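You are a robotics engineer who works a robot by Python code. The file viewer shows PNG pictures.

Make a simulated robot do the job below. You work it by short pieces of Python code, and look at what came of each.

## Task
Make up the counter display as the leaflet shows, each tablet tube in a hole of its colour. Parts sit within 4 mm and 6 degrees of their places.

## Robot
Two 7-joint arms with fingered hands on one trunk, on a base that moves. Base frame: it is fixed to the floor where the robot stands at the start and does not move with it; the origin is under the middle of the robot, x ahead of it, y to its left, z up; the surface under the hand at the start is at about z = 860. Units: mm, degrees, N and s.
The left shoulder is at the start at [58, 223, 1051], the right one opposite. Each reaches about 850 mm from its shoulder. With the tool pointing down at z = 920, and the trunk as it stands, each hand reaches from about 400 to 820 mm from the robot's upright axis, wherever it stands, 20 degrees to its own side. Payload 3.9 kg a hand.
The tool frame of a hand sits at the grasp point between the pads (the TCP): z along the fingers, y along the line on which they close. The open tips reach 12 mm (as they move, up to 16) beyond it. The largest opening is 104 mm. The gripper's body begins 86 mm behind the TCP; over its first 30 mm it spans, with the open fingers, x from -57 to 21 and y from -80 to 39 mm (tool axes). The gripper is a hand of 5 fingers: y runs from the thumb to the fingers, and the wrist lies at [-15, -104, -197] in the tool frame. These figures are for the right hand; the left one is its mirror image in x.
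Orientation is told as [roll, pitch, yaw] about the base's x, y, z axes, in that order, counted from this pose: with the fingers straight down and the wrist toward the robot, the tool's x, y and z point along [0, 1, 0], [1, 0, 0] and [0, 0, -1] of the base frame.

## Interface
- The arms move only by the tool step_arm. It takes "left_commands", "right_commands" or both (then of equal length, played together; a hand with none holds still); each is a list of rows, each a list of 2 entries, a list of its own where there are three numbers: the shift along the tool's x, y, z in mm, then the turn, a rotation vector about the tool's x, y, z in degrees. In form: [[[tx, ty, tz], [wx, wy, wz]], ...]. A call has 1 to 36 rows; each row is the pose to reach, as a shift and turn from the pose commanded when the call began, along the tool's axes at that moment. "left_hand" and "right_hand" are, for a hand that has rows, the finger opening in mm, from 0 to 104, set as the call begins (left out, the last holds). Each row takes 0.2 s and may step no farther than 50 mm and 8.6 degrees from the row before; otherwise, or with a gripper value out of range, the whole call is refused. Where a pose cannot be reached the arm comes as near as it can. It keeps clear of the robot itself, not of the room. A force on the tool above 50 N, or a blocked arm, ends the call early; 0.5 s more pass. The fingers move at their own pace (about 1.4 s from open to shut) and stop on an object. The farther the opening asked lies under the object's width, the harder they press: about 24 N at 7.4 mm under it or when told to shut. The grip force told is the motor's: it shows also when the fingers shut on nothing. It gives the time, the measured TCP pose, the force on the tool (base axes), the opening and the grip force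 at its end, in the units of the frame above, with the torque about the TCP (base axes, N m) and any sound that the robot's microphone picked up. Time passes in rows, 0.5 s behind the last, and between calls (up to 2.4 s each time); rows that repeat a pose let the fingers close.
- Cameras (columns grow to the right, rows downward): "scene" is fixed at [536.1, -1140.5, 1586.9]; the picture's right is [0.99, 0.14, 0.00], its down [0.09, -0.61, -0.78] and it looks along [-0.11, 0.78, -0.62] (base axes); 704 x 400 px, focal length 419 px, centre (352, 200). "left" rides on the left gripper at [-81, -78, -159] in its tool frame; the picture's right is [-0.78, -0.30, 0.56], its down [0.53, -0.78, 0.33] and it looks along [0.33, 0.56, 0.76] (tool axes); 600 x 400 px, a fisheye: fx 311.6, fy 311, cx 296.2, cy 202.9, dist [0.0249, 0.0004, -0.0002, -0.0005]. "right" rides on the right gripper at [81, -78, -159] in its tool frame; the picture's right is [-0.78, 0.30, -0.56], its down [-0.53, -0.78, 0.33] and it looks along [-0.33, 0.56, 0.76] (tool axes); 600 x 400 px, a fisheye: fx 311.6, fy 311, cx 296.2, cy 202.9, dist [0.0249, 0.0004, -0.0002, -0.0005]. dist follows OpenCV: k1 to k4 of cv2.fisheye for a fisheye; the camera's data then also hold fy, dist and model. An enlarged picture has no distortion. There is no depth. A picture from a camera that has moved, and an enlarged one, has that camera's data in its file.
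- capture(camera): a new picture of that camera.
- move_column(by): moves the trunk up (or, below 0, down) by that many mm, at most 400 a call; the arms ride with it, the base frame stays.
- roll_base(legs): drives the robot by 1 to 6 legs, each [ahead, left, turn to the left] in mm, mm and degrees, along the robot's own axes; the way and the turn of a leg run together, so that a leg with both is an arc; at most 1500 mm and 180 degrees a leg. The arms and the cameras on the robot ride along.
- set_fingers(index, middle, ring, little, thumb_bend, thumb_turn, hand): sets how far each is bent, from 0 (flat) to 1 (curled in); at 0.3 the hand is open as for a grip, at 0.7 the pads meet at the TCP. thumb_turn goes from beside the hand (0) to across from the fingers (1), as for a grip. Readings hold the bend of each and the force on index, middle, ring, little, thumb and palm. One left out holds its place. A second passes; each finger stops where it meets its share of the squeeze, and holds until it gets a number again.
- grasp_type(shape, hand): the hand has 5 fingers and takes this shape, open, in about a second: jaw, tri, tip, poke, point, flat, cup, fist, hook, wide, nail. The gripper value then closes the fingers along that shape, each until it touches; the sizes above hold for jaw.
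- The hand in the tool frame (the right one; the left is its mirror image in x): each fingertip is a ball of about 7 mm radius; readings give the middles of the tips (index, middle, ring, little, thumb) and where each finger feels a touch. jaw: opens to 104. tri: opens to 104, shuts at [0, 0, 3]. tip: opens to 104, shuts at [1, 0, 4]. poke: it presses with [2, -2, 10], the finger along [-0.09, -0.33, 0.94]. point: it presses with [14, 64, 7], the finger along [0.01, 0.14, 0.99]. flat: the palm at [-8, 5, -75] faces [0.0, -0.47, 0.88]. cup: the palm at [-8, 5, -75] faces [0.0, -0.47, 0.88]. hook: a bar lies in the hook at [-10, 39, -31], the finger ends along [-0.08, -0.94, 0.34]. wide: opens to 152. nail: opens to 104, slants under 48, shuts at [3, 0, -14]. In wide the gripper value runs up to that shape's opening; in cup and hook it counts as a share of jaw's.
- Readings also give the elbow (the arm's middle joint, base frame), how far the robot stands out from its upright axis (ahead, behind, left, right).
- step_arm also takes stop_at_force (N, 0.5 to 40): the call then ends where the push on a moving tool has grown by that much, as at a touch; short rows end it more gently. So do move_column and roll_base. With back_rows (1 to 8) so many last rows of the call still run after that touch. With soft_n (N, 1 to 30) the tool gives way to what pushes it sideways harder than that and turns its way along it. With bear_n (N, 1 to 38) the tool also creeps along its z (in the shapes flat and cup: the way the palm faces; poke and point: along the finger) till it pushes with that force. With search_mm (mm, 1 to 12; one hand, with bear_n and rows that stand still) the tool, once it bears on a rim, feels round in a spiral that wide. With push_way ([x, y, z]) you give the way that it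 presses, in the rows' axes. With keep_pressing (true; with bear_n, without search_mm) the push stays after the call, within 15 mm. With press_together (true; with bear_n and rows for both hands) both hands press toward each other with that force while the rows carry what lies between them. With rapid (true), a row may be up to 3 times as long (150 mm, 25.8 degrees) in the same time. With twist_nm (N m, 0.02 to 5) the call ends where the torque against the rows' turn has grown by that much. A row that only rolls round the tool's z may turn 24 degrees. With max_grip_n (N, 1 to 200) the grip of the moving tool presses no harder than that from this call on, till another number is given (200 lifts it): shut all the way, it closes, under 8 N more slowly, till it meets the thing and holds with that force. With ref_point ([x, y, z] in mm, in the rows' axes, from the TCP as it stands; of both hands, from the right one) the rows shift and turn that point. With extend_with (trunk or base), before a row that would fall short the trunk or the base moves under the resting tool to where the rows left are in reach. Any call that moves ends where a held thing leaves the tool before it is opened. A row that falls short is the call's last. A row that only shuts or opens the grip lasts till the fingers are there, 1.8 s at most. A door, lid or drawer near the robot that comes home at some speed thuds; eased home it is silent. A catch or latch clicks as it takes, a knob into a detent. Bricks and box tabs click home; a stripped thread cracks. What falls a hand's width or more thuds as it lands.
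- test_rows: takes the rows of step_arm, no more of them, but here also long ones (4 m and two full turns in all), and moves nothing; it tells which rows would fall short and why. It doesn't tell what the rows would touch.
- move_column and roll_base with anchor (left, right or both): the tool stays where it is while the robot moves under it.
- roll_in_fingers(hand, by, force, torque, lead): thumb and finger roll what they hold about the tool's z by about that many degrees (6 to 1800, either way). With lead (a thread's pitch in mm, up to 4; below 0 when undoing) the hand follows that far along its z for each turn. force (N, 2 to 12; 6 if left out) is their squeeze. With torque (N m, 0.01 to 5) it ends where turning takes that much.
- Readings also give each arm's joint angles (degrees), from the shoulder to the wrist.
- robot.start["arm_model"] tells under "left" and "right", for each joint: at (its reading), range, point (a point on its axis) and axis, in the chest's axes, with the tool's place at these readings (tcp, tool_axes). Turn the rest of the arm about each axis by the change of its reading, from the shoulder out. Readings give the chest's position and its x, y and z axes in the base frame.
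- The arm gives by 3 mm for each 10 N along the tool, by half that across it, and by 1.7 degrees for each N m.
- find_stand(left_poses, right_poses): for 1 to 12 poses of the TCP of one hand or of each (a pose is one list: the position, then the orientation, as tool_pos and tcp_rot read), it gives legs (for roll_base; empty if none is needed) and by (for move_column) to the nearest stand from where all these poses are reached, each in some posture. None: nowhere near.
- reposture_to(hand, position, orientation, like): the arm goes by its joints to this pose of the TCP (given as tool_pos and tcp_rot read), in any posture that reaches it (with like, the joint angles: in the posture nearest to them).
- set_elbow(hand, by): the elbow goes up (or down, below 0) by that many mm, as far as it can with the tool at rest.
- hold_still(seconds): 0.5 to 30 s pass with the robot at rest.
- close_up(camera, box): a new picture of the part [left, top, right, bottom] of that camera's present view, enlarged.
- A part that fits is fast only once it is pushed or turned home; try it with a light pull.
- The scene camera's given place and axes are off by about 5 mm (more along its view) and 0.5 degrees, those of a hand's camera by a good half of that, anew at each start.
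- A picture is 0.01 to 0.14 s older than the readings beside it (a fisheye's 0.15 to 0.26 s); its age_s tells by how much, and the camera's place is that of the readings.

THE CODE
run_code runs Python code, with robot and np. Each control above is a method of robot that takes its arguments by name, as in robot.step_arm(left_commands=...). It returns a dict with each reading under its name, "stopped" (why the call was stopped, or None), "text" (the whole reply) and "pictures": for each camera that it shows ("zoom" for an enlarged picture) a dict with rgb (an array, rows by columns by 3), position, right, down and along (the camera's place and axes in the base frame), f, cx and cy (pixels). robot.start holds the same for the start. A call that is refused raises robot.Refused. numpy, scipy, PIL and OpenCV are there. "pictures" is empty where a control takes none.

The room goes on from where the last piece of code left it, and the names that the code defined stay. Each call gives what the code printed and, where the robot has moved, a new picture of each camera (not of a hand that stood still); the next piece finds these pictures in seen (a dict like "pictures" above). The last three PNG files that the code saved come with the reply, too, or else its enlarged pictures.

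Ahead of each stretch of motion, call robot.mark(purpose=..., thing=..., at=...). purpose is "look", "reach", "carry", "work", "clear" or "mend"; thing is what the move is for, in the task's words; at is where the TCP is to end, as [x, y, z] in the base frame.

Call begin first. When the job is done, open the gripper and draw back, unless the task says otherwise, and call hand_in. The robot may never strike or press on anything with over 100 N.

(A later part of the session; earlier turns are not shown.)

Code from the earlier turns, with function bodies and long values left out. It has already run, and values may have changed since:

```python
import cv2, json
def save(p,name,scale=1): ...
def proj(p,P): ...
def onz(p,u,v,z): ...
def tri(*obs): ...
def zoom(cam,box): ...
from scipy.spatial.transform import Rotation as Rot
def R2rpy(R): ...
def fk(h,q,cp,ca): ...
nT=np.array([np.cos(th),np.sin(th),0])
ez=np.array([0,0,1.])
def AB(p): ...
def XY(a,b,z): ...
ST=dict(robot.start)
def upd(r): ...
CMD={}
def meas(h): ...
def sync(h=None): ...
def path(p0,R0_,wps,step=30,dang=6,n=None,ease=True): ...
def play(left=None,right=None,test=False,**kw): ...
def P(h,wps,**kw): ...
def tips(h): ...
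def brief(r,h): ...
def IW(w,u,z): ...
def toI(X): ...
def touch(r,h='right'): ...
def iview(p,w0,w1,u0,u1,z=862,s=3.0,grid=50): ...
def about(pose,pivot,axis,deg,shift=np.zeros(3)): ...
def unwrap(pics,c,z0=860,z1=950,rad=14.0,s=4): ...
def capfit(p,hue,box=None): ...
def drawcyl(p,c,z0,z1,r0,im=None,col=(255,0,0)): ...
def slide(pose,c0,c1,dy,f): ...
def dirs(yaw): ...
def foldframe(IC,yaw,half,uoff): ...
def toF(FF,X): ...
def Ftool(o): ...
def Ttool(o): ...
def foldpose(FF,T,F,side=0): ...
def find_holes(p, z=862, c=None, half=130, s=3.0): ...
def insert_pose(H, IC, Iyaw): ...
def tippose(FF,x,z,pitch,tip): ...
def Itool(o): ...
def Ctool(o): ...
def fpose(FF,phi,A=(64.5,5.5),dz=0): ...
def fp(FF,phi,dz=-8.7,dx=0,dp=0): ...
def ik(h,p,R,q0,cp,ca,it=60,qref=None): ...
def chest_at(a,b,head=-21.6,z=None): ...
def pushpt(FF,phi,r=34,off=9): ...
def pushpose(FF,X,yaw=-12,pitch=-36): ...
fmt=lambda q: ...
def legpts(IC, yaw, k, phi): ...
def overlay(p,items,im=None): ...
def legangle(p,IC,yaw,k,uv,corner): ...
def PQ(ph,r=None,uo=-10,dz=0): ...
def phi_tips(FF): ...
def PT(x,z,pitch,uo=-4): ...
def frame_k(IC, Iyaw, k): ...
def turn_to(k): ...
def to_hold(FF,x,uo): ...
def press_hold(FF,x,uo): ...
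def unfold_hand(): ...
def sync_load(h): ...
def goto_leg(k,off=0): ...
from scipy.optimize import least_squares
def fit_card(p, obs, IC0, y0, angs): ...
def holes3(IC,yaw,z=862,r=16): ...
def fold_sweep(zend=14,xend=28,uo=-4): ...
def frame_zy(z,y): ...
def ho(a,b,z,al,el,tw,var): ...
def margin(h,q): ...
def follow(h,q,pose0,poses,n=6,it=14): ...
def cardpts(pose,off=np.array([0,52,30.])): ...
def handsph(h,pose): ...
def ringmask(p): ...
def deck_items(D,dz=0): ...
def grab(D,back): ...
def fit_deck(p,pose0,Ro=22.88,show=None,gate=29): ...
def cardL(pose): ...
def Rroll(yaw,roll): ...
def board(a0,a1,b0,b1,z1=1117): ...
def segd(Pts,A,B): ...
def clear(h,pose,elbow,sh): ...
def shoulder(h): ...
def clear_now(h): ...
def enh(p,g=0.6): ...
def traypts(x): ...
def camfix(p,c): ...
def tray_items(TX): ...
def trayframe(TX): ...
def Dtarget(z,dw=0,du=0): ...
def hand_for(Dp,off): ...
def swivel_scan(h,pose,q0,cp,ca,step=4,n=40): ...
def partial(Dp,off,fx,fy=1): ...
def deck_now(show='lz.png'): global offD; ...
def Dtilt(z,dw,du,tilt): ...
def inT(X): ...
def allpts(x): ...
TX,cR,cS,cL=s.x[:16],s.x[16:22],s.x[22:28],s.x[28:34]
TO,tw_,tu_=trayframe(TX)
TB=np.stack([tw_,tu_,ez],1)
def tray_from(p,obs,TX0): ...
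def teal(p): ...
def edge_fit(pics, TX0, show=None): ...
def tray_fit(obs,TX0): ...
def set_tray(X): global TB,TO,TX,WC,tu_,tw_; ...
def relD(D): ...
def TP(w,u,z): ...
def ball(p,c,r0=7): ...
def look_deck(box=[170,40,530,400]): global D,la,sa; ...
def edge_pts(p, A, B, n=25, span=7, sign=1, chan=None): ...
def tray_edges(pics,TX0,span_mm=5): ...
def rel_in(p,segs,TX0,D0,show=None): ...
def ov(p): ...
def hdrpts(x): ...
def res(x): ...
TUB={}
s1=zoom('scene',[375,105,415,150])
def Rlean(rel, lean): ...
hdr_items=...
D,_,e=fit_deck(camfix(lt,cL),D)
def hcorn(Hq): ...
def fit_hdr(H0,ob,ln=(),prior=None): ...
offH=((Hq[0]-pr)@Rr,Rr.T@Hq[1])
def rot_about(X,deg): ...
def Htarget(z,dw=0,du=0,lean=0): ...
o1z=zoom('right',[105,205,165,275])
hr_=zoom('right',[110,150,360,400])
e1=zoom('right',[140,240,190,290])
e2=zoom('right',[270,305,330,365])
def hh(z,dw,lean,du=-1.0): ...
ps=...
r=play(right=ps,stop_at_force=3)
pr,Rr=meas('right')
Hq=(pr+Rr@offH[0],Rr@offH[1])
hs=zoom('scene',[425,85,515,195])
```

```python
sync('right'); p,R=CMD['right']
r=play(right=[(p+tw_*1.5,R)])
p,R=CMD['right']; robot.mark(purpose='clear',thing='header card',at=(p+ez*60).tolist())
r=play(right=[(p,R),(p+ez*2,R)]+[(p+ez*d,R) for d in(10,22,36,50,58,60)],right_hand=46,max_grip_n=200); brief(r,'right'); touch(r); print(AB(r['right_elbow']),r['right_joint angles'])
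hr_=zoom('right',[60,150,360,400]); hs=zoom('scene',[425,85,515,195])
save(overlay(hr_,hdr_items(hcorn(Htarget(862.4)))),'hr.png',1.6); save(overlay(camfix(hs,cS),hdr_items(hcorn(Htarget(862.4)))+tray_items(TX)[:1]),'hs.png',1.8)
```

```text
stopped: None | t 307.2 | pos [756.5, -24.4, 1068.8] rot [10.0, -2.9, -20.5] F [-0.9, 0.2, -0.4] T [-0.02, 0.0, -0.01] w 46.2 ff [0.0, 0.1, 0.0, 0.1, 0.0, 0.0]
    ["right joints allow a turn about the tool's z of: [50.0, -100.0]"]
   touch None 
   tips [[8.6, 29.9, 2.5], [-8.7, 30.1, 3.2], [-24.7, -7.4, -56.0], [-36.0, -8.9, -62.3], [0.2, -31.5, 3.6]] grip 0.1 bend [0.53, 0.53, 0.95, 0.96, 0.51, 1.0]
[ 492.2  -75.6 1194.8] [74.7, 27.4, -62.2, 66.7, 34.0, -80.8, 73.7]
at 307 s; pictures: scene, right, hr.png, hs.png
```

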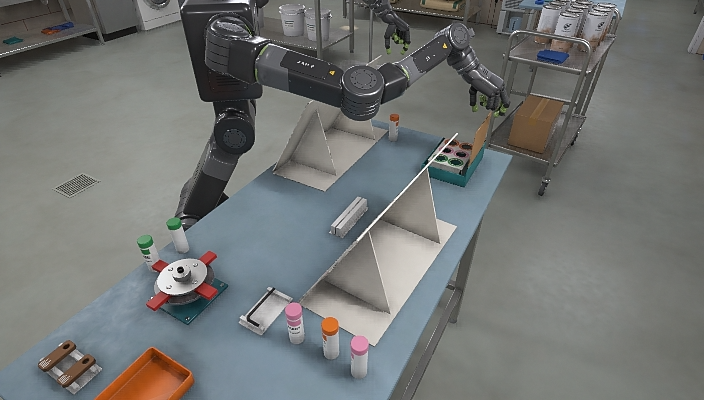

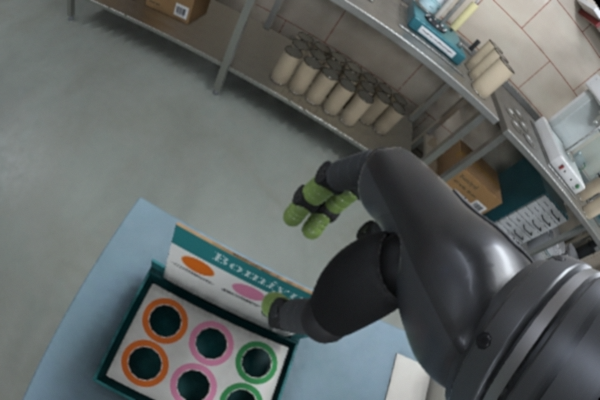

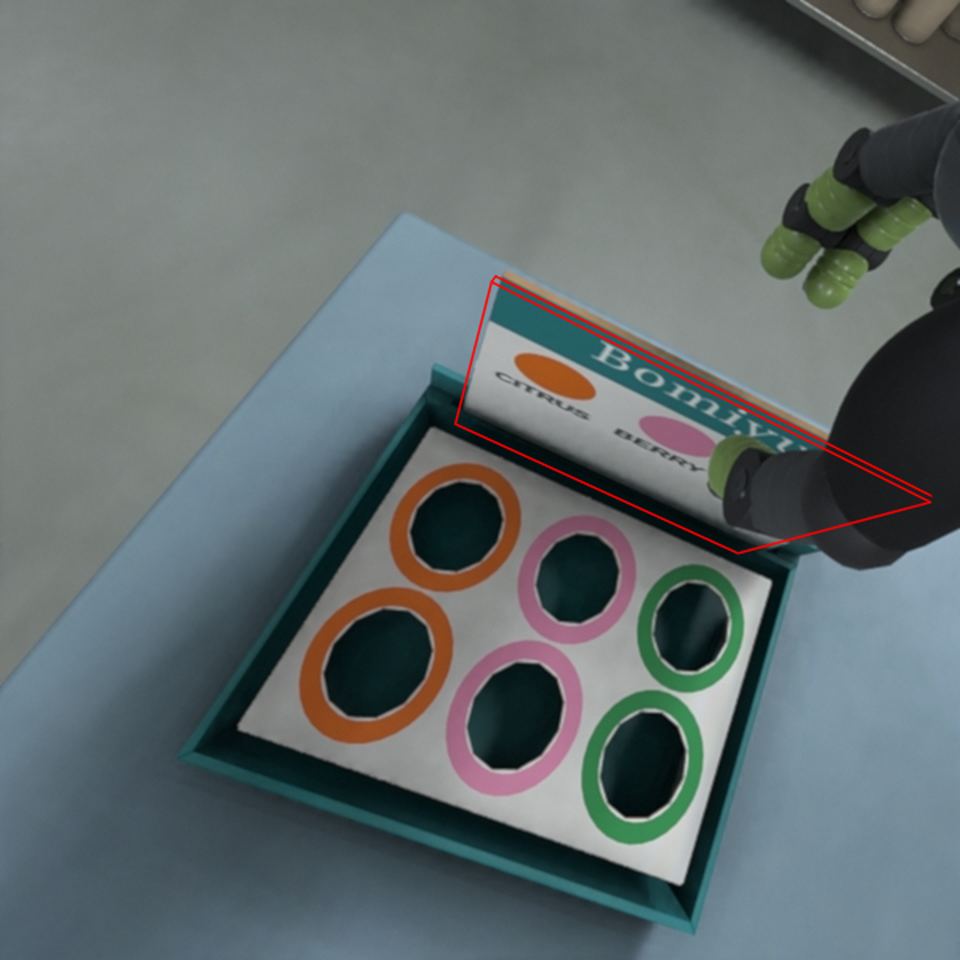

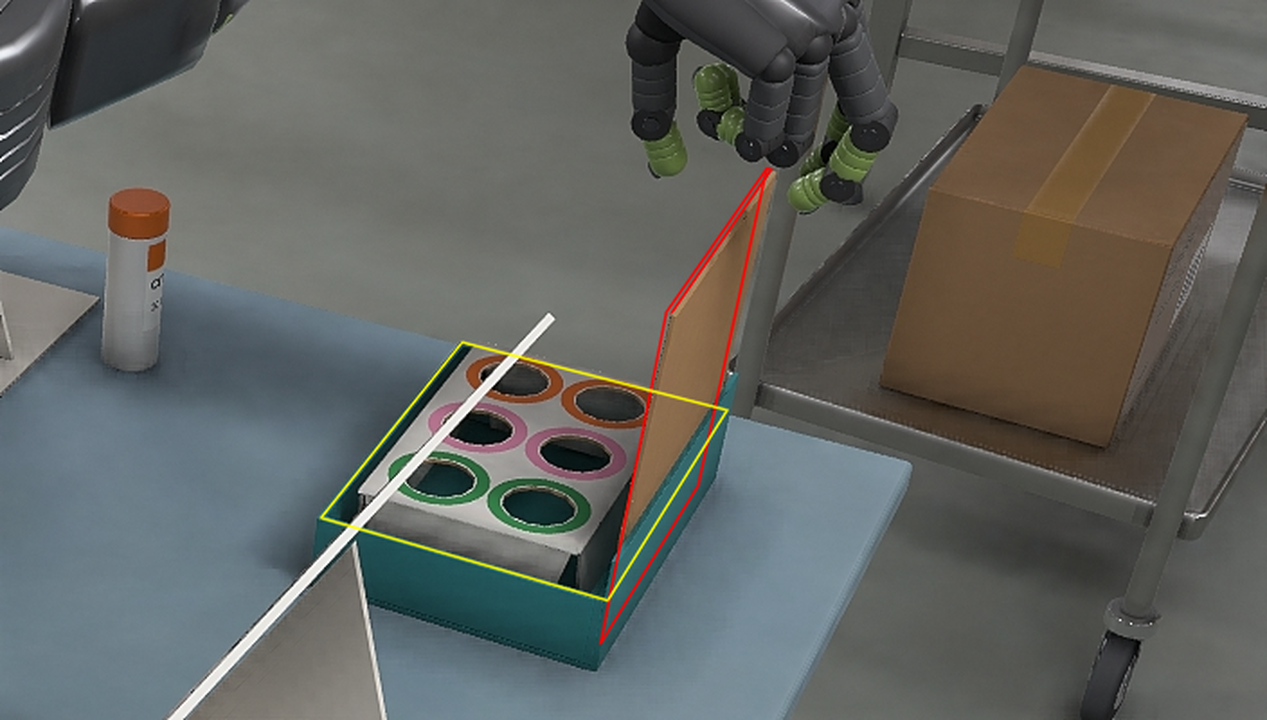

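```python
def hand_spheres(pose,w=46):
    t=w/2+7; S=[]
    for x in(8.5,-8.5): S+=[(x,t,3.5,7),(x,t+12,-6,9),(x,t+19,-29,10),(x,(t+19+38)/2,-54,10),(x,38,-78,11)]
    S+=[(-26,27,-32,10),(-25,1,-38,9),(-27,32,-56,10),(-28,34,-80,11),(-42,20,-44,10),(-39,0,-46,9),(-43,24,-65,10),(-45,26,-85,11)]
    S+=[(0,-t,3,7),(0,-t-7,-16,10),(0,-t-10,-40,12),(-3,-45,-75,18)]
    S+=[(-18,0,-108,40),(-18,-45,-135,42),(-15,-75,-165,45),(-15,-104,-197,50),(81,-78,-159,25),(50,-95,-185,15)]
    S=np.array(S,float); return pose[0]+S[:,:3]@pose[1].T,S[:,3]
hs=camfix(zoom('scene',[425,20,535,130]),cS); C,rad=hand_spheres(meas('right'))
save(overlay(hs,[(ball(hs,c,r0),(255,0,0)) for c,r0 in zip(C,rad)]),'hs.png',2.2)
lz=robot.capture(camera='left')['pictures']['left']; print(proj(lz,C[0]))
hr_=zoom('right',[60,230,330,400]); D,_,e=fit_deck(hr_,D); print(e,relD(D))
```

```text
[630.4 -86.4]
0.4709801987830662 (array([-1. ,  0.1, 48.2]), array([-0.8,  0.6, -0. ]))
at 307 s; pictures: hs.png
```

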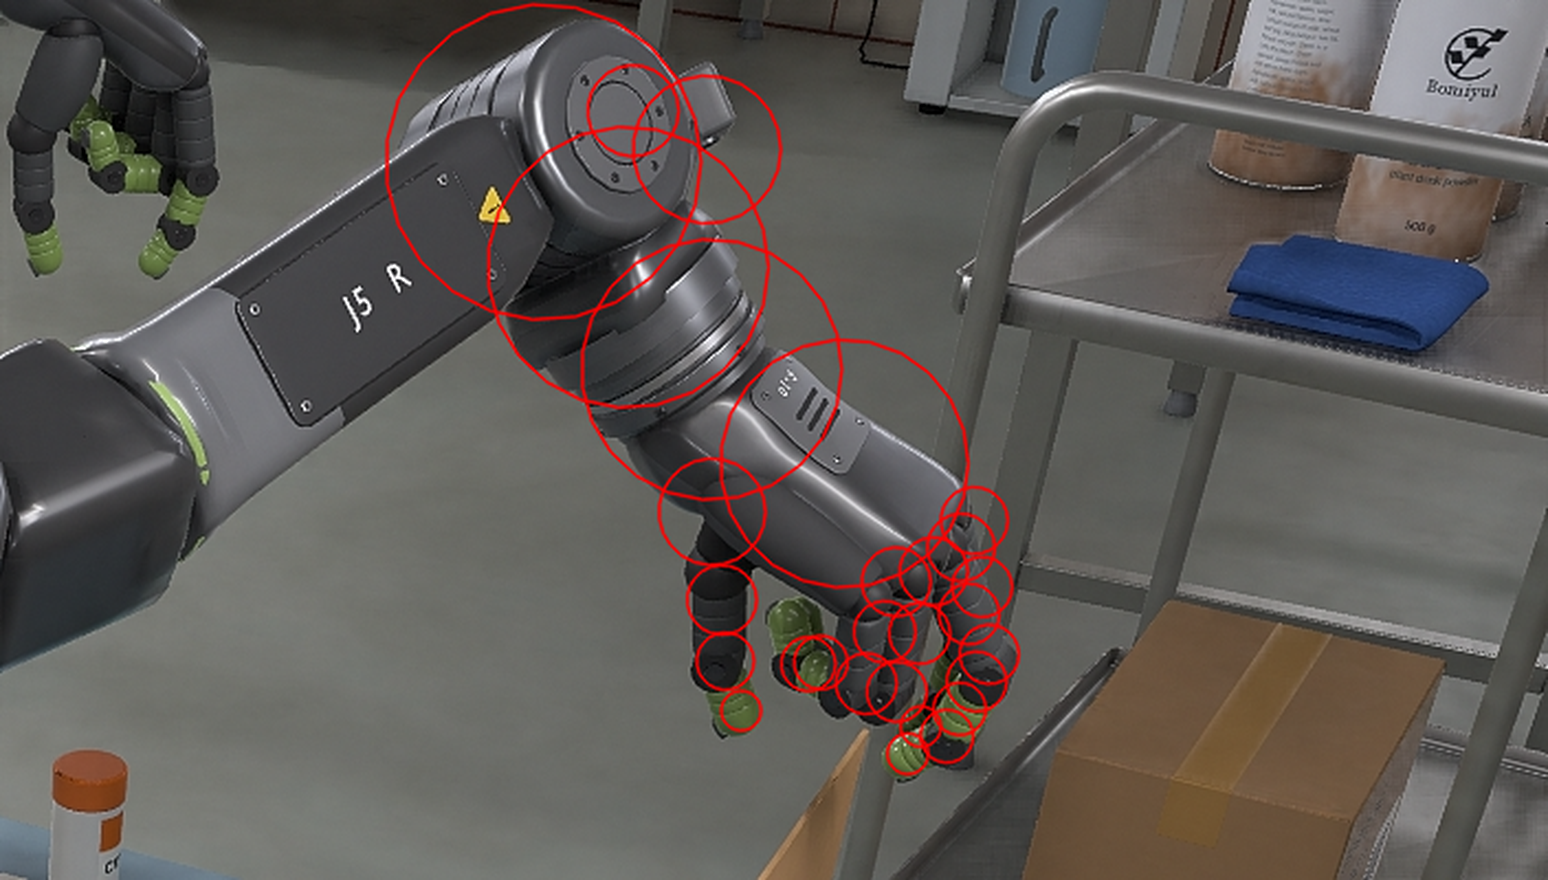

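```python
from scipy.spatial import cKDTree
def hand_spheres(pose,w=46):
    t=w/2+7; S=[]
    for x in(8.5,-8.5): S+=[(x,t,3.5,7),(x,t+12,-4,9),(x,t+19,-27,10),(x,(t+19+38)/2,-54,10),(x,38,-78,11)]
    S+=[(-26,22,-28,10),(-25,-1,-38,9),(-27,29,-54,10),(-28,34,-78,11),(-42,12,-36,10),(-39,-2,-46,9),(-43,18,-58,10),(-45,22,-80,11)]
    S+=[(0,-t,3,7),(0,-t-7,-16,10),(0,-t-10,-40,12),(-3,-45,-75,18)]
    S+=[(-18,0,-108,40),(-18,-45,-135,42),(-15,-75,-165,45),(-15,-104,-197,50),(81,-78,-159,25),(50,-95,-185,15)]
    S=np.array(S,float); return pose[0]+S[:,:3]@pose[1].T,S[:,3]
def board2(a0,a1,b0,b1,ab):
    Pts=[XY(a0+(a1-a0)*f,b,860+257*f) for f in np.linspace(0,1,50) for b in np.linspace(b0,b1,70)]
    for b in(b0+0.17*(b1-b0),b1-0.17*(b1-b0),b0+0.25*(b1-b0),b1-0.25*(b1-b0)):
        A,B=XY(a0+(a1-a0)*0.8,b,860+257*0.8),XY(ab,b,860); Pts+=[A+(B-A)*f for f in np.linspace(0,1,40)]
    return np.array(Pts)
def cyl(c,top): return np.array([[c[0]+15*np.cos(t),c[1]+15*np.sin(t),z] for t in np.linspace(0,6.28,24) for z in np.linspace(top-92,top,24)]+[[c[0]+r0*np.cos(t),c[1]+r0*np.sin(t),top] for t in np.linspace(0,6.28,12) for r0 in(0,5,10)])
PLACED={}
def scene_pts(skip=()):
    O={'own':board2(172,329,-65,365,365),'mill':board2(530,690,-435,-15,745)}
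    O['hdr']=np.array([TP(66.6+2*z/170,u,862+z) for u in np.linspace(-77,77,50) for z in np.linspace(0,170,55)])
    O['tubes']=np.vstack([cyl(c,951.5) for k,c in TUB.items() if k not in skip and k not in PLACED]+[cyl(c,954.4) for k,c in PLACED.items() if k not in skip]+[np.zeros((1,3))])
    O['low']=np.array([XY(a,b,z) for a0,a1,b0,b1,z in((245,395,-595,-440,936),(470,520,-215,-55,893),(440,520,-540,-420,880)) for a in np.linspace(a0,a1,14) for b in np.linspace(b0,b1,14)]+[TP(w,u,908) for w in np.linspace(-66,60,20) for u in np.linspace(-93,93,28)])
    return {k:cKDTree(v) for k,v in O.items()}
def clr(pose,elbow,sh,trees,w=46,held=None):
    C,rad=hand_spheres(pose,w); wr=C[-3]
    A=np.array([sh+(elbow-sh)*f for f in np.linspace(0,1,12)]+[elbow+(wr-elbow)*f for f in np.linspace(0,1,12)]); ra=np.r_[np.full(12,58.),np.linspace(58,46,12)]
    out={}
    for k,t in trees.items():
        v=[(t.query(A)[0]-ra).min(),(t.query(C)[0]-rad).min()]
        if held is not None: v.append((t.query(pose[0]+np.array([held[0]+held[1]*d for d in np.linspace(15,92,8)])@pose[1].T)[0]-15).min())
        out[k]=v
    return out
def summ(L):
    return {k:tuple(int(x) for x in np.min([c[k] for c in L],axis=0)) for k in L[0]}
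def orth(R): u,_,vt=np.linalg.svd(R); return u@vt
def posture(pose,qseed,zel,cp,ca):
    L=swivel_scan('right',pose,np.array(qseed,float),cp,ca,step=4,n=25)
    L=[t for t in L if margin('right',t[0])>6] or L
    return min(L,key=lambda t:abs(t[1][3][2]-zel))
def sim_joint(q0,q1,cp,ca,trees,w=46,held=None,verbose=False):
    L=[]
    for f in np.linspace(0,1,21):
        pp,RR,pts,_=fk('right',q0+(q1-q0)*f,cp,ca); L.append(clr((pp,orth(RR)),pts[3],pts[1],trees,w,held))
        if verbose and round(f*20)%4==0: print('   ',AB(pp).round(),R2rpy(orth(RR)).round(),AB(pts[3]).round())
    return summ(L)
def sim_cart(q0,poses,cp,ca,trees,w=46,held=None):
    L=[]; q=np.array(q0,float)
    for pp in poses:
        q,e,pts=ik('right',*pp,q,cp,ca,it=10); L.append(clr(pp,pts[3],pts[1],trees,w,held))
    return summ(L),q,AB(pts[3]).round()
def body(): return np.array(ST['chest position']),np.array(ST['chest axes'])
def gpose(c,top,R):   # fingertips' middle (tool z 3.5) on the middle of the cap
    return (np.array([c[0],c[1],top-7.0])-R[:,2]*3.5,R)
# refine orange1 from the hand camera's earlier picture
TUB['orange1']=onz(o1z,301,234,951.5); print(TUB['orange1'])
cp,ca=body(); q0=np.array(ST['right_joint angles']); tr_=scene_pts(skip=('orange1',))
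for rel in(120,135,150):
    g=gpose(TUB['orange1'],951.5,Rlean(rel,18)); pre=(g[0]+ez*45,g[1])
    qT,pts=posture(pre,[75,35,-85,85,85,-55,-35],1250,cp,ca)
    print(rel,qT.round(),AB(pts[3]).round(),sim_joint(q0,qT,cp,ca,scene_pts()),'\n   down',sim_cart(qT,path(*pre,[g],n=4),cp,ca,tr_))
for rel in(85,95):
    g=gpose(TP(23,52,0),954.4,Rlean(rel,18)); qT,pts=posture(g,[75,35,-85,65,65,-45,-15],1220,cp,ca); print('RL',rel,qT.round(),AB(pts[3]).round(),summ([clr(g,pts[3],pts[1],tr_,40)]))
```

```text
[497.8 139.4 951.5]
120 [  87.   31. -101.  100.   73.  -39.  -10.] [ 502.  -87. 1248.] {'own': (64, -13), 'mill': (139, 199), 'hdr': (203, 30), 'tubes': (207, 31), 'low': (245, 126)} 
   down ({'own': (49, -11), 'mill': (160, 271), 'hdr': (253, 257), 'tubes': (351, 600), 'low': (232, 147)}, array([  82.5,   29.7, -102.8,   97.8,   68.1,  -35.2,   -9.1]), array([ 499.,  -82., 1224.]))
135 [  88.   31. -102.   95.   97.  -37.  -43.] [ 502.  -85. 1254.] {'own': (64, 22), 'mill': (139, 199), 'hdr': (203, 24), 'tubes': (207, 31), 'low': (245, 116)} 
   down ({'own': (78, 23), 'mill': (163, 257), 'hdr': (232, 230), 'tubes': (351, 596), 'low': (217, 141)}, array([  83.9,   29.3, -104.2,   92.1,   94.8,  -33.3,  -44.7]), array([ 499.,  -80., 1230.]))
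150 [  87.   29. -100.   87.  115.  -45.  -72.] [ 500.  -76. 1248.] {'own': (64, 35), 'mill': (139, 199), 'hdr': (203, 17), 'tubes': (207, 30), 'low': (245, 103)} 
   down ({'own': (77, 32), 'mill': (159, 251), 'hdr': (210, 206), 'tubes': (351, 605), 'low': (205, 136)}, array([  82.4,   27.7, -101.5,   84.7,  113.9,  -41.8,  -75. ]), array([ 496.,  -71., 1223.]))
RL 85 [  82.   26. -101.   57.   83.  -35.  -15.] [ 493.  -59. 1223.] {'own': (74, 181), 'mill': (125, 189), 'hdr': (104, 6), 'tubes': (351, 660), 'low': (188, 29)}
RL 95 [  82.   26. -100.   53.   99.  -35.  -39.] [ 492.  -60. 1220.] {'own': (73, 194), 'mill': (116, 176), 'hdr': (92, 8), 'tubes': (351, 651), 'low': (188, 29)}
at 307 s; pictures: none, as the robot has not moved
```

```python
def go(pose,qT):
    r=upd(robot.reposture_to(hand='right',position=pose[0].tolist(),orientation=R2rpy(pose[1]).tolist(),like=[float(x) for x in qT])); sync('right'); brief(r,'right')
    print('   q',r['right_joint angles'],'elbow',AB(r['right_elbow']),'err',(meas('right')[0]-pose[0]).round(1)); return r
HUE={'o':(11,8,140),'p':(165,10,50),'g':(70,14,90)}
def cap_outline(c,top,axis=ez,r0=15.25,h=14):
    e1=np.cross(axis,[1,0,0]); e1/=np.linalg.norm(e1); e2=np.cross(axis,e1); th=np.linspace(0,2*np.pi,48)
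    ring=np.cos(th)[:,None]*e1+np.sin(th)[:,None]*e2; o=np.array([c[0],c[1],top])
    return np.vstack([o+ring*(r0-1),o-axis*1+ring*r0,o-axis*h+ring*r0])
def find_cap(p,c,top,col,show=None,free_z=False):
    h0,dh,s0=HUE[col]; hsv=cv2.cvtColor(cv2.GaussianBlur(p['rgb'],(0,0),1),cv2.COLOR_RGB2HSV).astype(int)
    m=((np.abs((hsv[...,0]-h0+90)%180-90)<dh)&(hsv[...,1]>s0)&(hsv[...,2]>35)).astype(np.uint8); m=cv2.morphologyEx(m,cv2.MORPH_OPEN,np.ones((5,5)))
    cs,_=cv2.findContours(m,cv2.RETR_EXTERNAL,cv2.CHAIN_APPROX_NONE); uv0=proj(p,np.array([c[0],c[1],top-5]))
    k=max(cs,key=lambda k:cv2.pointPolygonTest(k,(float(uv0[0]),float(uv0[1])),True)); E=k[::3,0].astype(float)
    sc=np.linalg.norm(np.array([c[0],c[1],top])-p['position'])/p['f']
    def res(x):
        H=cv2.convexHull(proj(p,cap_outline(x[:2],top+(x[2] if free_z else 0))).astype(np.float32)); return np.r_[[cv2.pointPolygonTest(H,(u,v),True)*sc for u,v in E],x[2]*0.3]
    x=np.r_[c[:2],0.]
    for fs in(2,0.6,0.25): x=least_squares(res,x,loss='cauchy',f_scale=fs,diff_step=None,x_scale=1,jac=lambda x:np.stack([(res(x+d)-res(x-d))/0.2 for d in np.eye(3)*0.1],1)).x
    e=np.abs(res(x)[:-1]); 
    if show: save(overlay(p,[(cap_outline(x[:2],top+x[2])[i*48:(i+1)*48],(255,255,0)) for i in(1,2)]),show)
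    return np.array([x[0],x[1],top+x[2]]),round(float((e<0.5).mean()),2)
def zoom_at(cam,X,half):
    p=robot.capture(camera=cam)['pictures'][cam]; u,v=proj(p,X); W=p['rgb'].shape[1]
    u=np.clip(u,half,W-half); v=np.clip(v,half,400-half); return zoom(cam,[u-half,v-half,u+half,v+half])
Rg=Rlean(140,18); g=gpose(TUB['orange1'],951.5,Rg); pre=(g[0]+ez*55,Rg)
qT,pts=posture(pre,[85,31,-100,92,100,-40,-50],1258,cp,ca); print(sim_joint(q0,qT,cp,ca,scene_pts(),verbose=True))
robot.mark(purpose='reach',thing='orange tablet tube',at=g[0].tolist())
r=go(pre,qT)
z=zoom_at('right',TUB['orange1'],55); c,f=find_cap(z,TUB['orange1'],951.5,'o','cap.png'); print(c,f,c-TUB['orange1'])
```

```text
[ 712.  254. 1070.] [ 10.  -3. -21.] [ 492.  -75. 1197.]
    [ 645.  292. 1059.] [ 1. -1. 12.] [ 495.  -75. 1210.]
    [ 579.  312. 1046.] [-5.  2. 44.] [ 497.  -76. 1223.]
    [ 517.  319. 1030.] [-9.  3. 72.] [ 499.  -78. 1236.]
    [ 460.  318. 1015.] [-13.   2.  98.] [ 501.  -80. 1249.]
    [ 411.  312. 1003.] [-18.  -0. 118.] [ 502.  -84. 1262.]
{'own': (64, 31), 'mill': (139, 199), 'hdr': (203, 23), 'tubes': (216, 41), 'low': (245, 119)}
stopped: None | t 310.4 | pos [497.2, 139.6, 1002.1] rot [-18.1, 0.0, 118.5] F [-0.5, 0.1, -0.2] T [-0.01, 0.02, 0.0] w 46.2 ff [0.1, 0.0, 0.0, 0.1, 0.1, 0.0]
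   q [89.2, 30.7, -100.8, 93.4, 104.4, -40.4, -52.9] elbow [ 502.1  -88.6 1255.8] err [ 0.3  0.7 -0.7]
[495.8 143.4 951.5] 1.0 [-2.  4.  0.]
at 310 s; pictures: scene, right, cap.png
```

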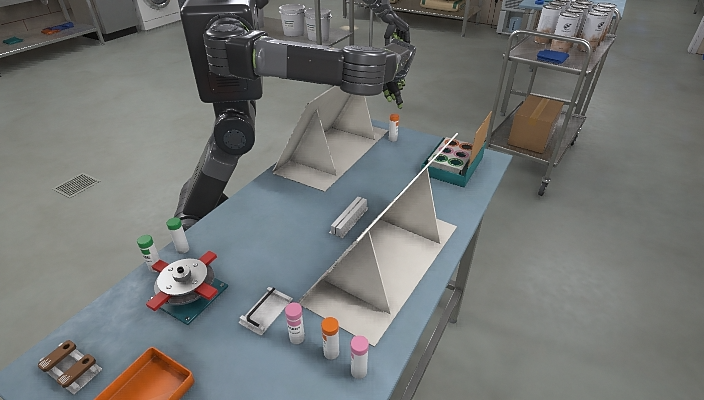

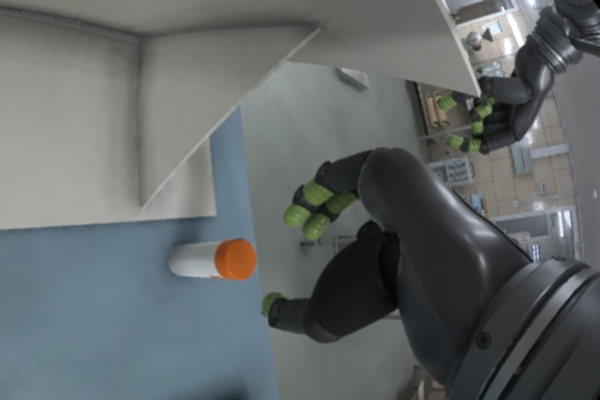

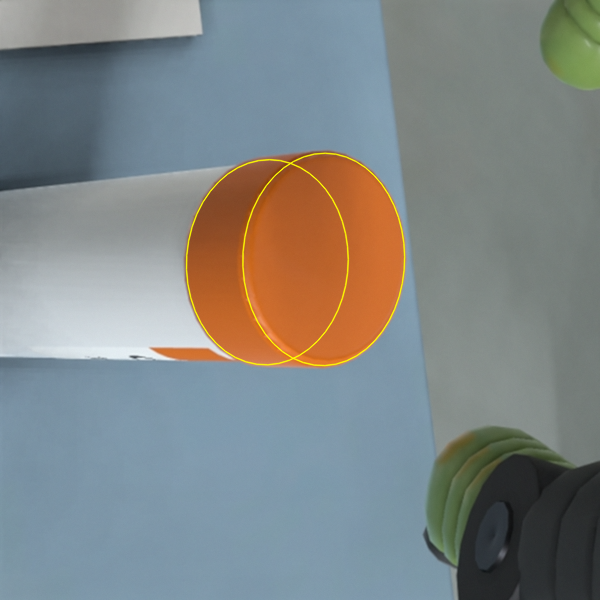

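```python
z=zoom_at('right',TUB['orange1'],55); print(z['position'],z.get('age_s'))
for nm,p in(('now',z),('above',o1z),('scene',camfix(s1,cS))):
    print(nm,find_cap(p,TUB['orange1'],951.5,'o'),find_cap(p,TUB['orange1'],951.5,'o',free_z=True))
c1=find_cap(z,TUB['orange1'],951.5,'o')[0]-ez*7; c2=find_cap(o1z,TUB['orange1'],951.5,'o')[0]-ez*7
print(tri((z,*proj(z,c1)),(o1z,*proj(o1z,c2))))
zz=zoom('right',[150,200,330,330]); tl=tips('right')[[0,1,4]]
save(overlay(zz,[(ball(zz,c),(255,0,0)) for c in tl],drawcyl(zz,c1,860,937.5,14.5)),'zz.png',1.5)
```

```text
[ 422.1   11.  1128.6] 0.243
now (array([495.8, 143.4, 951.5]), 1.0) (array([496.1, 144. , 950.7]), 1.0)
above (array([498.5, 139.9, 951.5]), 0.85) (array([498.6, 140.1, 951. ]), 0.86)
scene (array([496.8, 141. , 951.5]), 0.54) (array([495.5, 187.7, 927.4]), 0.99)
(array([495.8, 139.4, 949.1]), array([2., 2.]))
at 310 s; pictures: zz.png
```

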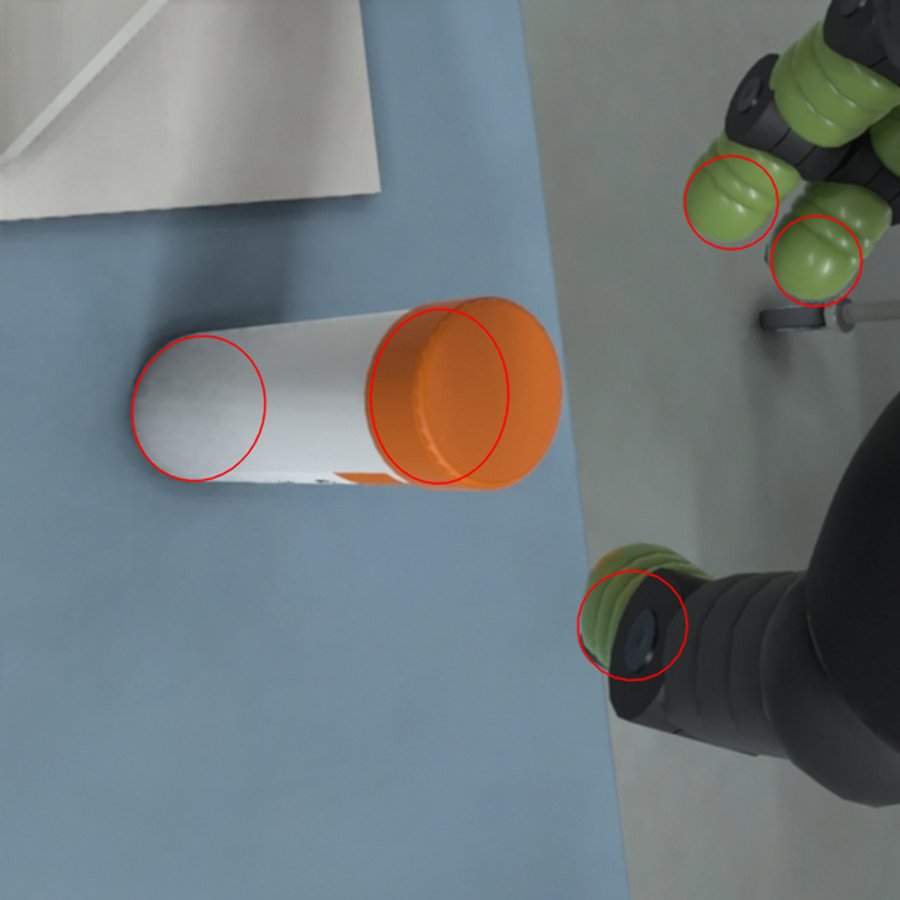

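```python
TUB['orange1']=np.array([496.5,142.0,951.5]); g=gpose(TUB['orange1'],951.5,Rg)
ps=P('right',[(g[0]+ez*22,Rg),g],n=5)
r=play(right=ps); brief(r,'right'); print(AB(r['right_elbow']))
r=play(right=[CMD['right']],right_hand=20,max_grip_n=12); brief(r,'right'); touch(r)
def fit_tube(p,top0,axis0,col,show=None):
    # tube pose from the cap's outline and the body's two side edges (white on anything)
    pass
z=zoom('right',[150,170,350,370]); save(z,'z.png',1.5)
```

```text
stopped: None | t 311.7 | pos [495.4, 140.8, 947.2] rot [-18.1, 0.1, 118.5] F [-0.2, 0.5, 0.2] T [-0.02, 0.0, 0.05] w 46.2 ff [0.0, 0.1, 0.0, 0.0, 0.1, 0.1]
    ["right joints allow a turn about the tool's z of: [10.0, -150.0]"]
[ 497.1  -78.8 1222.8]
stopped: None | t 313.1 | pos [495.1, 140.9, 947.5] rot [-18.1, 0.0, 118.5] F [0.3, -0.2, 0.0] T [-0.01, -0.02, 0.03] w 26.9 ff [4.2, 5.4, 0.0, 0.0, 9.7, 0.0]
    ["right joints allow a turn about the tool's z of: [10.0, -150.0]"]
   touch [[6.0, 15.8, 3.6], [-7.0, 15.1, 2.0], None, None, [0.7, -14.1, 1.8]] 
   tips [[8.9, 19.7, 4.1], [-9.4, 20.1, 2.8], [-24.7, -6.5, -60.3], [-36.2, -7.4, -67.2], [1.0, -18.4, 2.8]] grip 11.8 bend [0.6, 0.61, 0.99, 1.0, 0.6, 1.0]
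at 313 s; pictures: scene, right, z.png
```

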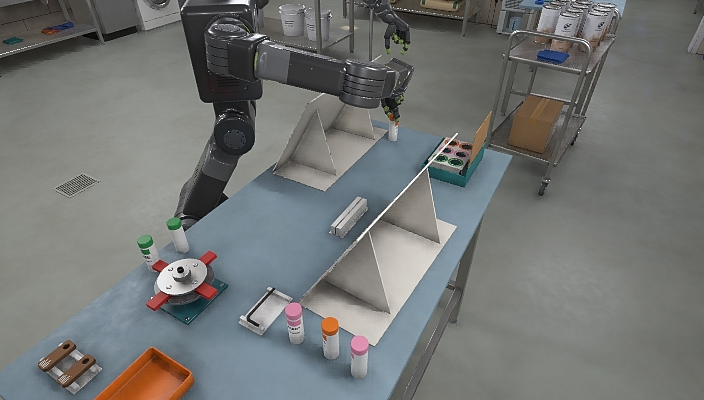

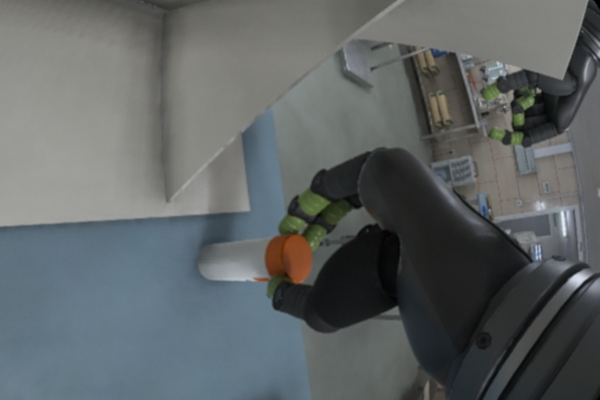

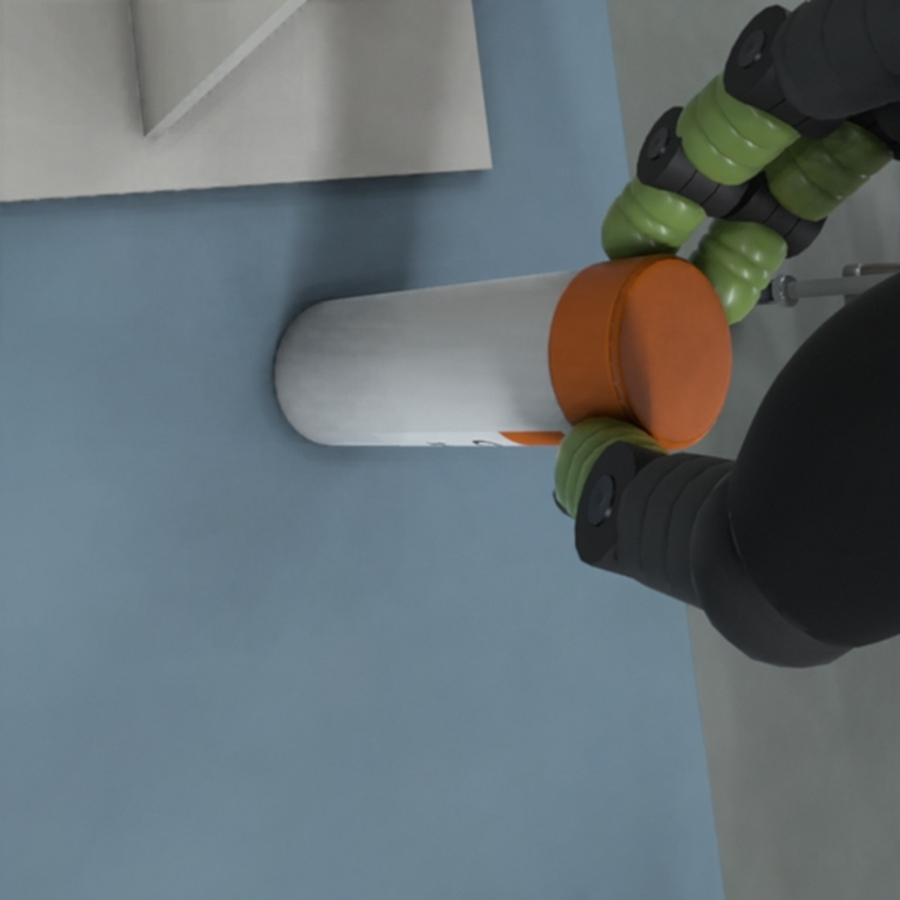

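```python
def tube_sil(p,top,ax):
    # silhouette sample points: (3D point, outward normal in the picture)
    e1=np.cross(ax,[1,0,0]); e1/=np.linalg.norm(e1); e2=np.cross(ax,e1); th=np.linspace(0,2*np.pi,72,endpoint=False); ring=np.cos(th)[:,None]*e1+np.sin(th)[:,None]*e2
    body_=cv2.convexHull(proj(p,np.vstack([top+ax*14+ring*14.5,top+ax*91.3+ring*14.5,top+ax*92+ring*13.8])).astype(np.float32))
    cap=cv2.convexHull(proj(p,np.vstack([top+ring*14.25,top+ax*1+ring*15.25,top+ax*14+ring*15.25])).astype(np.float32))
    return body_,cap
def fit_tube(p,top0,ax0,show=None,spans=(7,3,1.5)):
    img=cv2.GaussianBlur(p['rgb'].astype(np.float32),(0,0),1.2); sc=np.linalg.norm(top0+ax0*46-p['position'])/p['f']
    e1=np.cross(ax0,[1,0,0]); e1/=np.linalg.norm(e1); e2=np.cross(ax0,e1)
    def pose(x): a_=ax0+e1*x[3]/92+e2*x[4]/92; return top0+x[:3],a_/np.linalg.norm(a_)
    x=np.zeros(5)
    for sp in spans:
        B,Cp=tube_sil(p,*pose(x)); E=[]
        for idx,Hh,other in((0,B,Cp),(1,Cp,None)):
            Hh=Hh[:,0]; cen=Hh.mean(0); loop=np.vstack([Hh,Hh[:1]]); cum=np.r_[0,np.cumsum(np.linalg.norm(np.diff(loop,axis=0),axis=1))]
            for s_ in np.linspace(0,cum[-1],90 if idx==0 else 50,endpoint=False):
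                f=lambda t:np.array([np.interp(t%cum[-1],cum,loop[:,k]) for k in(0,1)]); c=f(s_); d=f(s_+3)-f(s_-3); nn=np.array([-d[1],d[0]])/np.linalg.norm(d); nn*=np.sign(nn@(c-cen))
                if other is not None and cv2.pointPolygonTest(other,(float(c[0]),float(c[1])),True)>-3/sc: continue
                t=np.arange(-sp/sc,sp/sc,0.5); uv=(c+t[:,None]*nn).astype(np.float32)
                if (uv<1).any() or (uv>=np.array(img.shape[1::-1])-2).any(): continue
                v=cv2.remap(img,uv[None,:,0],uv[None,:,1],cv2.INTER_LINEAR)[0]
                if idx==0: gq=np.abs(np.gradient(v[:,0]-v[:,2]))*2+np.abs(np.gradient(v.mean(1)))
                else: gq=np.linalg.norm(np.gradient(v/(v.sum(1,keepdims=True)+30)*300,axis=0),axis=1)
                i=gq.argmax()
                if gq[i]>1.5 and 1<i<len(t)-2: E.append((idx,uv[i]))
        def res(x):
            Hs=tube_sil(p,*pose(x)); return np.r_[[cv2.pointPolygonTest(Hs[i],(float(u[0]),float(u[1])),True)*sc for i,u in E],x[:3]*0.25,x[3:]*0.02]
        x=least_squares(res,x,loss='cauchy',f_scale=max(0.25,sp/8),jac=lambda x:np.stack([(res(x+d)-res(x-d))/0.2 for d in np.eye(5)*0.1],1)).x
    e=np.abs(res(x)[:-5]); top,ax=pose(x)
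    if show:
        im=p['rgb'].copy(); 
        for Hh in tube_sil(p,top,ax): cv2.polylines(im,[(Hh[:,0]*16).astype(np.int32)],True,(255,255,0),1,cv2.LINE_AA,4)
        save(im,show,1.4)
    return top,ax,round(float((e<0.4).mean()),2),len(e)
def held_now(held,show='z.png',box=[150,170,350,370],spans=(7,3,1.5)):
    p,R=meas('right'); z=zoom('right',box); top,ax,f,n=fit_tube(z,p+R@held[0],R@held[1],show,spans)
    print('tube fit',f,n,'top in tool',((top-p)@R).round(1),'tilt (w,u) deg',np.degrees(ax@TB)[:2].round(1),'bottom shift vs prior',((top+ax*92-p-R@(held[0]+held[1]*92))@TB).round(1))
    return ((top-p)@R,ax@R)
p,R=meas('right'); held=((np.array([*TUB['orange1'][:2],951.5])-p)@R,-ez@R); held=held_now(held,None)
robot.mark(purpose='carry',thing='orange tablet tube to its hole',at=TP(23,52,950).tolist())
p,R=CMD['right']; ps=[(p+ez*d+nT*max(0,d-20)*0.35,R) for d in(4,14,30,48,62,68,68)]
r=play(right=ps); brief(r,'right'); held=held_now(held)
```

```text
tube fit 0.88 107 top in tool [-2.5  1.2 -4.6] tilt (w,u) deg [ 0.5 -0.3] bottom shift vs prior [-0.5 -0.5  1.1]
stopped: None | t 314.9 | pos [510.7, 135.9, 1016.7] rot [-18.1, 0.0, 118.5] F [0.0, 1.3, -0.4] T [0.0, -0.04, -0.01] w 27.5 ff [4.3, 6.1, 0.1, 0.0, 10.2, 0.1]
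    ["right joints allow a turn about the tool's z of: [20.0, -140.0]"]
tube fit 0.86 107 top in tool [-0.6  1.  -5.2] tilt (w,u) deg [ 1.2 -0.4] bottom shift vs prior [-0.  -1.9 -0. ]
at 315 s; pictures: scene, right, z.png
```

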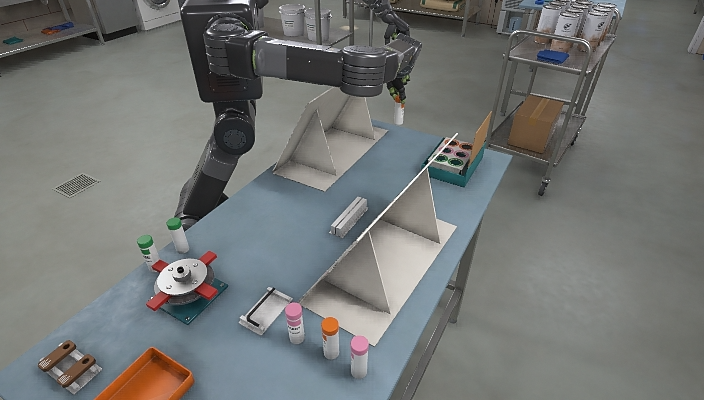

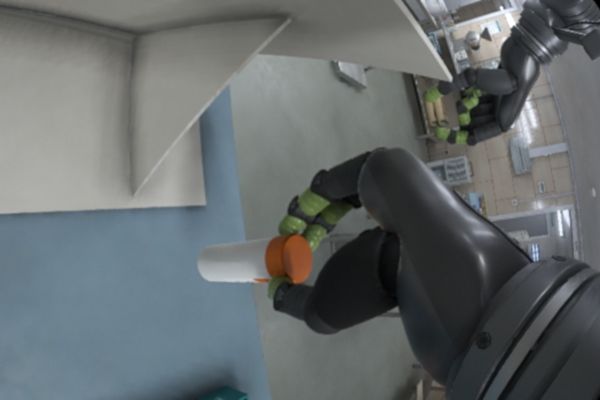

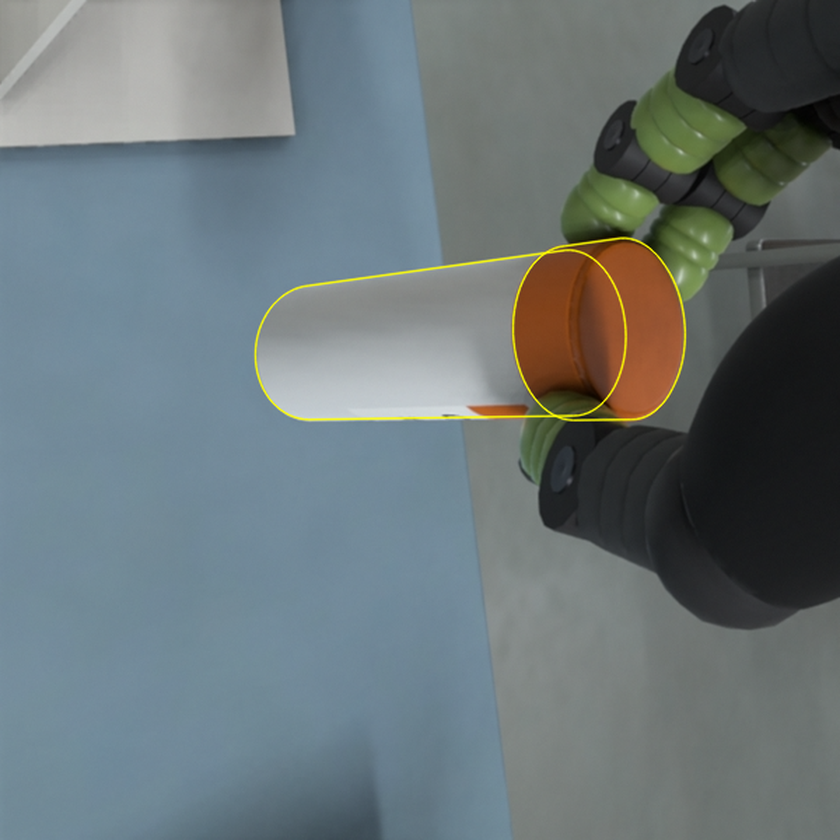

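```python
def hole(D,i,j): return D[0]+D[1][:,0]*51.8*i+D[1][:,1]*24*j     # i: -1 orange, 0 pink, 1 green; j: +1 rear
def plumb(R,held):   # smallest turn of R that makes the held tube vertical
    a_=R@held[1]; v=np.cross(a_,-ez); return Rot.from_rotvec(v/np.linalg.norm(v)*np.arcsin(np.linalg.norm(v))).as_matrix()@R
def put(xy,zb,R,held): return (np.array([xy[0],xy[1],zb])-R@(held[0]+held[1]*92),R)
Rp=plumb(Rlean(93,18),held); hl=hole(D,-1,1); hov=put(hl,919,Rp,held); fin=put(hl,862.4,Rp,held)
p,R=CMD['right']
ps=P('right',[(hov[0]-nT*45+ez*8,Rp@Rot.from_rotvec(Rot.from_matrix(Rp.T@R).as_rotvec()*0.12).as_matrix()),hov],step=32,dang=6)
cp,ca=body(); tr_=scene_pts(skip=('orange1',))
print(len(ps),sim_cart(ST['right_joint angles'],ps,cp,ca,tr_,28,held)); print(sim_cart(ST['right_joint angles'],ps+path(*hov,[fin],n=5),cp,ca,tr_,40))
t=play(right=ps+[fin],test=True).split('\n')[0]; print(t)
def aim(i,j,show='z.png'):
    global held,D
    p,R=meas('right'); z=zoom('right',[90,130,360,400]); D,_,e=fit_deck(z,D)
    top,ax,f,n=fit_tube(z,p+R@held[0],R@held[1],None,(2.5,1.5)); hl=hole(D,i,j); foot=top+ax*92
    im=overlay(z,deck_items(D)[:6])
    for Hh in tube_sil(z,top,ax): cv2.polylines(im,[(Hh[:,0]*16).astype(np.int32)],True,(255,0,0),1,cv2.LINE_AA,4)
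    save(im,show,1.6)
    print('deck',round(e,2),relD(D),'| tube',f,n,'tilt',np.degrees(ax@TB)[:2].round(1),'foot - hole (w,u,z)',((foot-hl)@TB).round(1),'foot vs prior',((foot-p-R@(held[0]+held[1]*92))@TB).round(1))
    return hl,top,ax
if t.startswith('every'):
    r=play(right=ps+[hov]); brief(r,'right'); print(AB(r['right_elbow']),clear_now('right'))
    hl,top,ax=aim(-1,1); sa=camfix(zoom('scene',[425,85,515,195]),cS); im=sa['rgb'].copy()
    for Hh in tube_sil(sa,top,ax): cv2.polylines(im,[(Hh[:,0]*16).astype(np.int32)],True,(255,0,0),1,cv2.LINE_AA,4)
    save(overlay(sa,deck_items(D)[:6],im),'s.png',1.8)
```

```text
11 ({'own': (91, 56, 79), 'mill': (133, 185, 308), 'hdr': (138, 16, 29), 'tubes': (349, 623, 751), 'low': (241, 85, -3)}, array([  88.9,   28. , -102.2,   57.8,   99.5,  -37.2,  -32.4]), array([ 498.,  -71., 1254.]))
({'own': (73, 56), 'mill': (114, 172), 'hdr': (90, 5), 'tubes': (349, 623), 'low': (185, 29)}, array([  82.9,   26.1, -102.1,   53.7,   99.8,  -32.6,  -35.8]), array([ 493.,  -62., 1222.]))
every row is in reach
stopped: None | t 317.8 | pos [732.9, 40.5, 1004.9] rot [-17.5, -1.0, 71.3] F [0.4, -0.5, -0.7] T [-0.03, -0.01, -0.03] w 27.5 ff [4.3, 6.2, 0.1, 0.0, 10.1, 0.0]
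    ["right joints allow a turn about the tool's z of: [0.0, -30.0]"]
[ 496.5  -75.5 1258.6] {'own': (92, 168, 192), 'mill': (180, 133, 186)}
deck 0.3 (array([-0.1,  1.9, 49.6]), array([-0.3,  0.4,  0. ])) | tube 0.82 96 tilt [-0.3 -0.6] foot - hole (w,u,z) [ 1.3 -3.9  7.3] foot vs prior [ 2.  -1.3 -0.9]
at 318 s; pictures: scene, right, z.png, s.png
```

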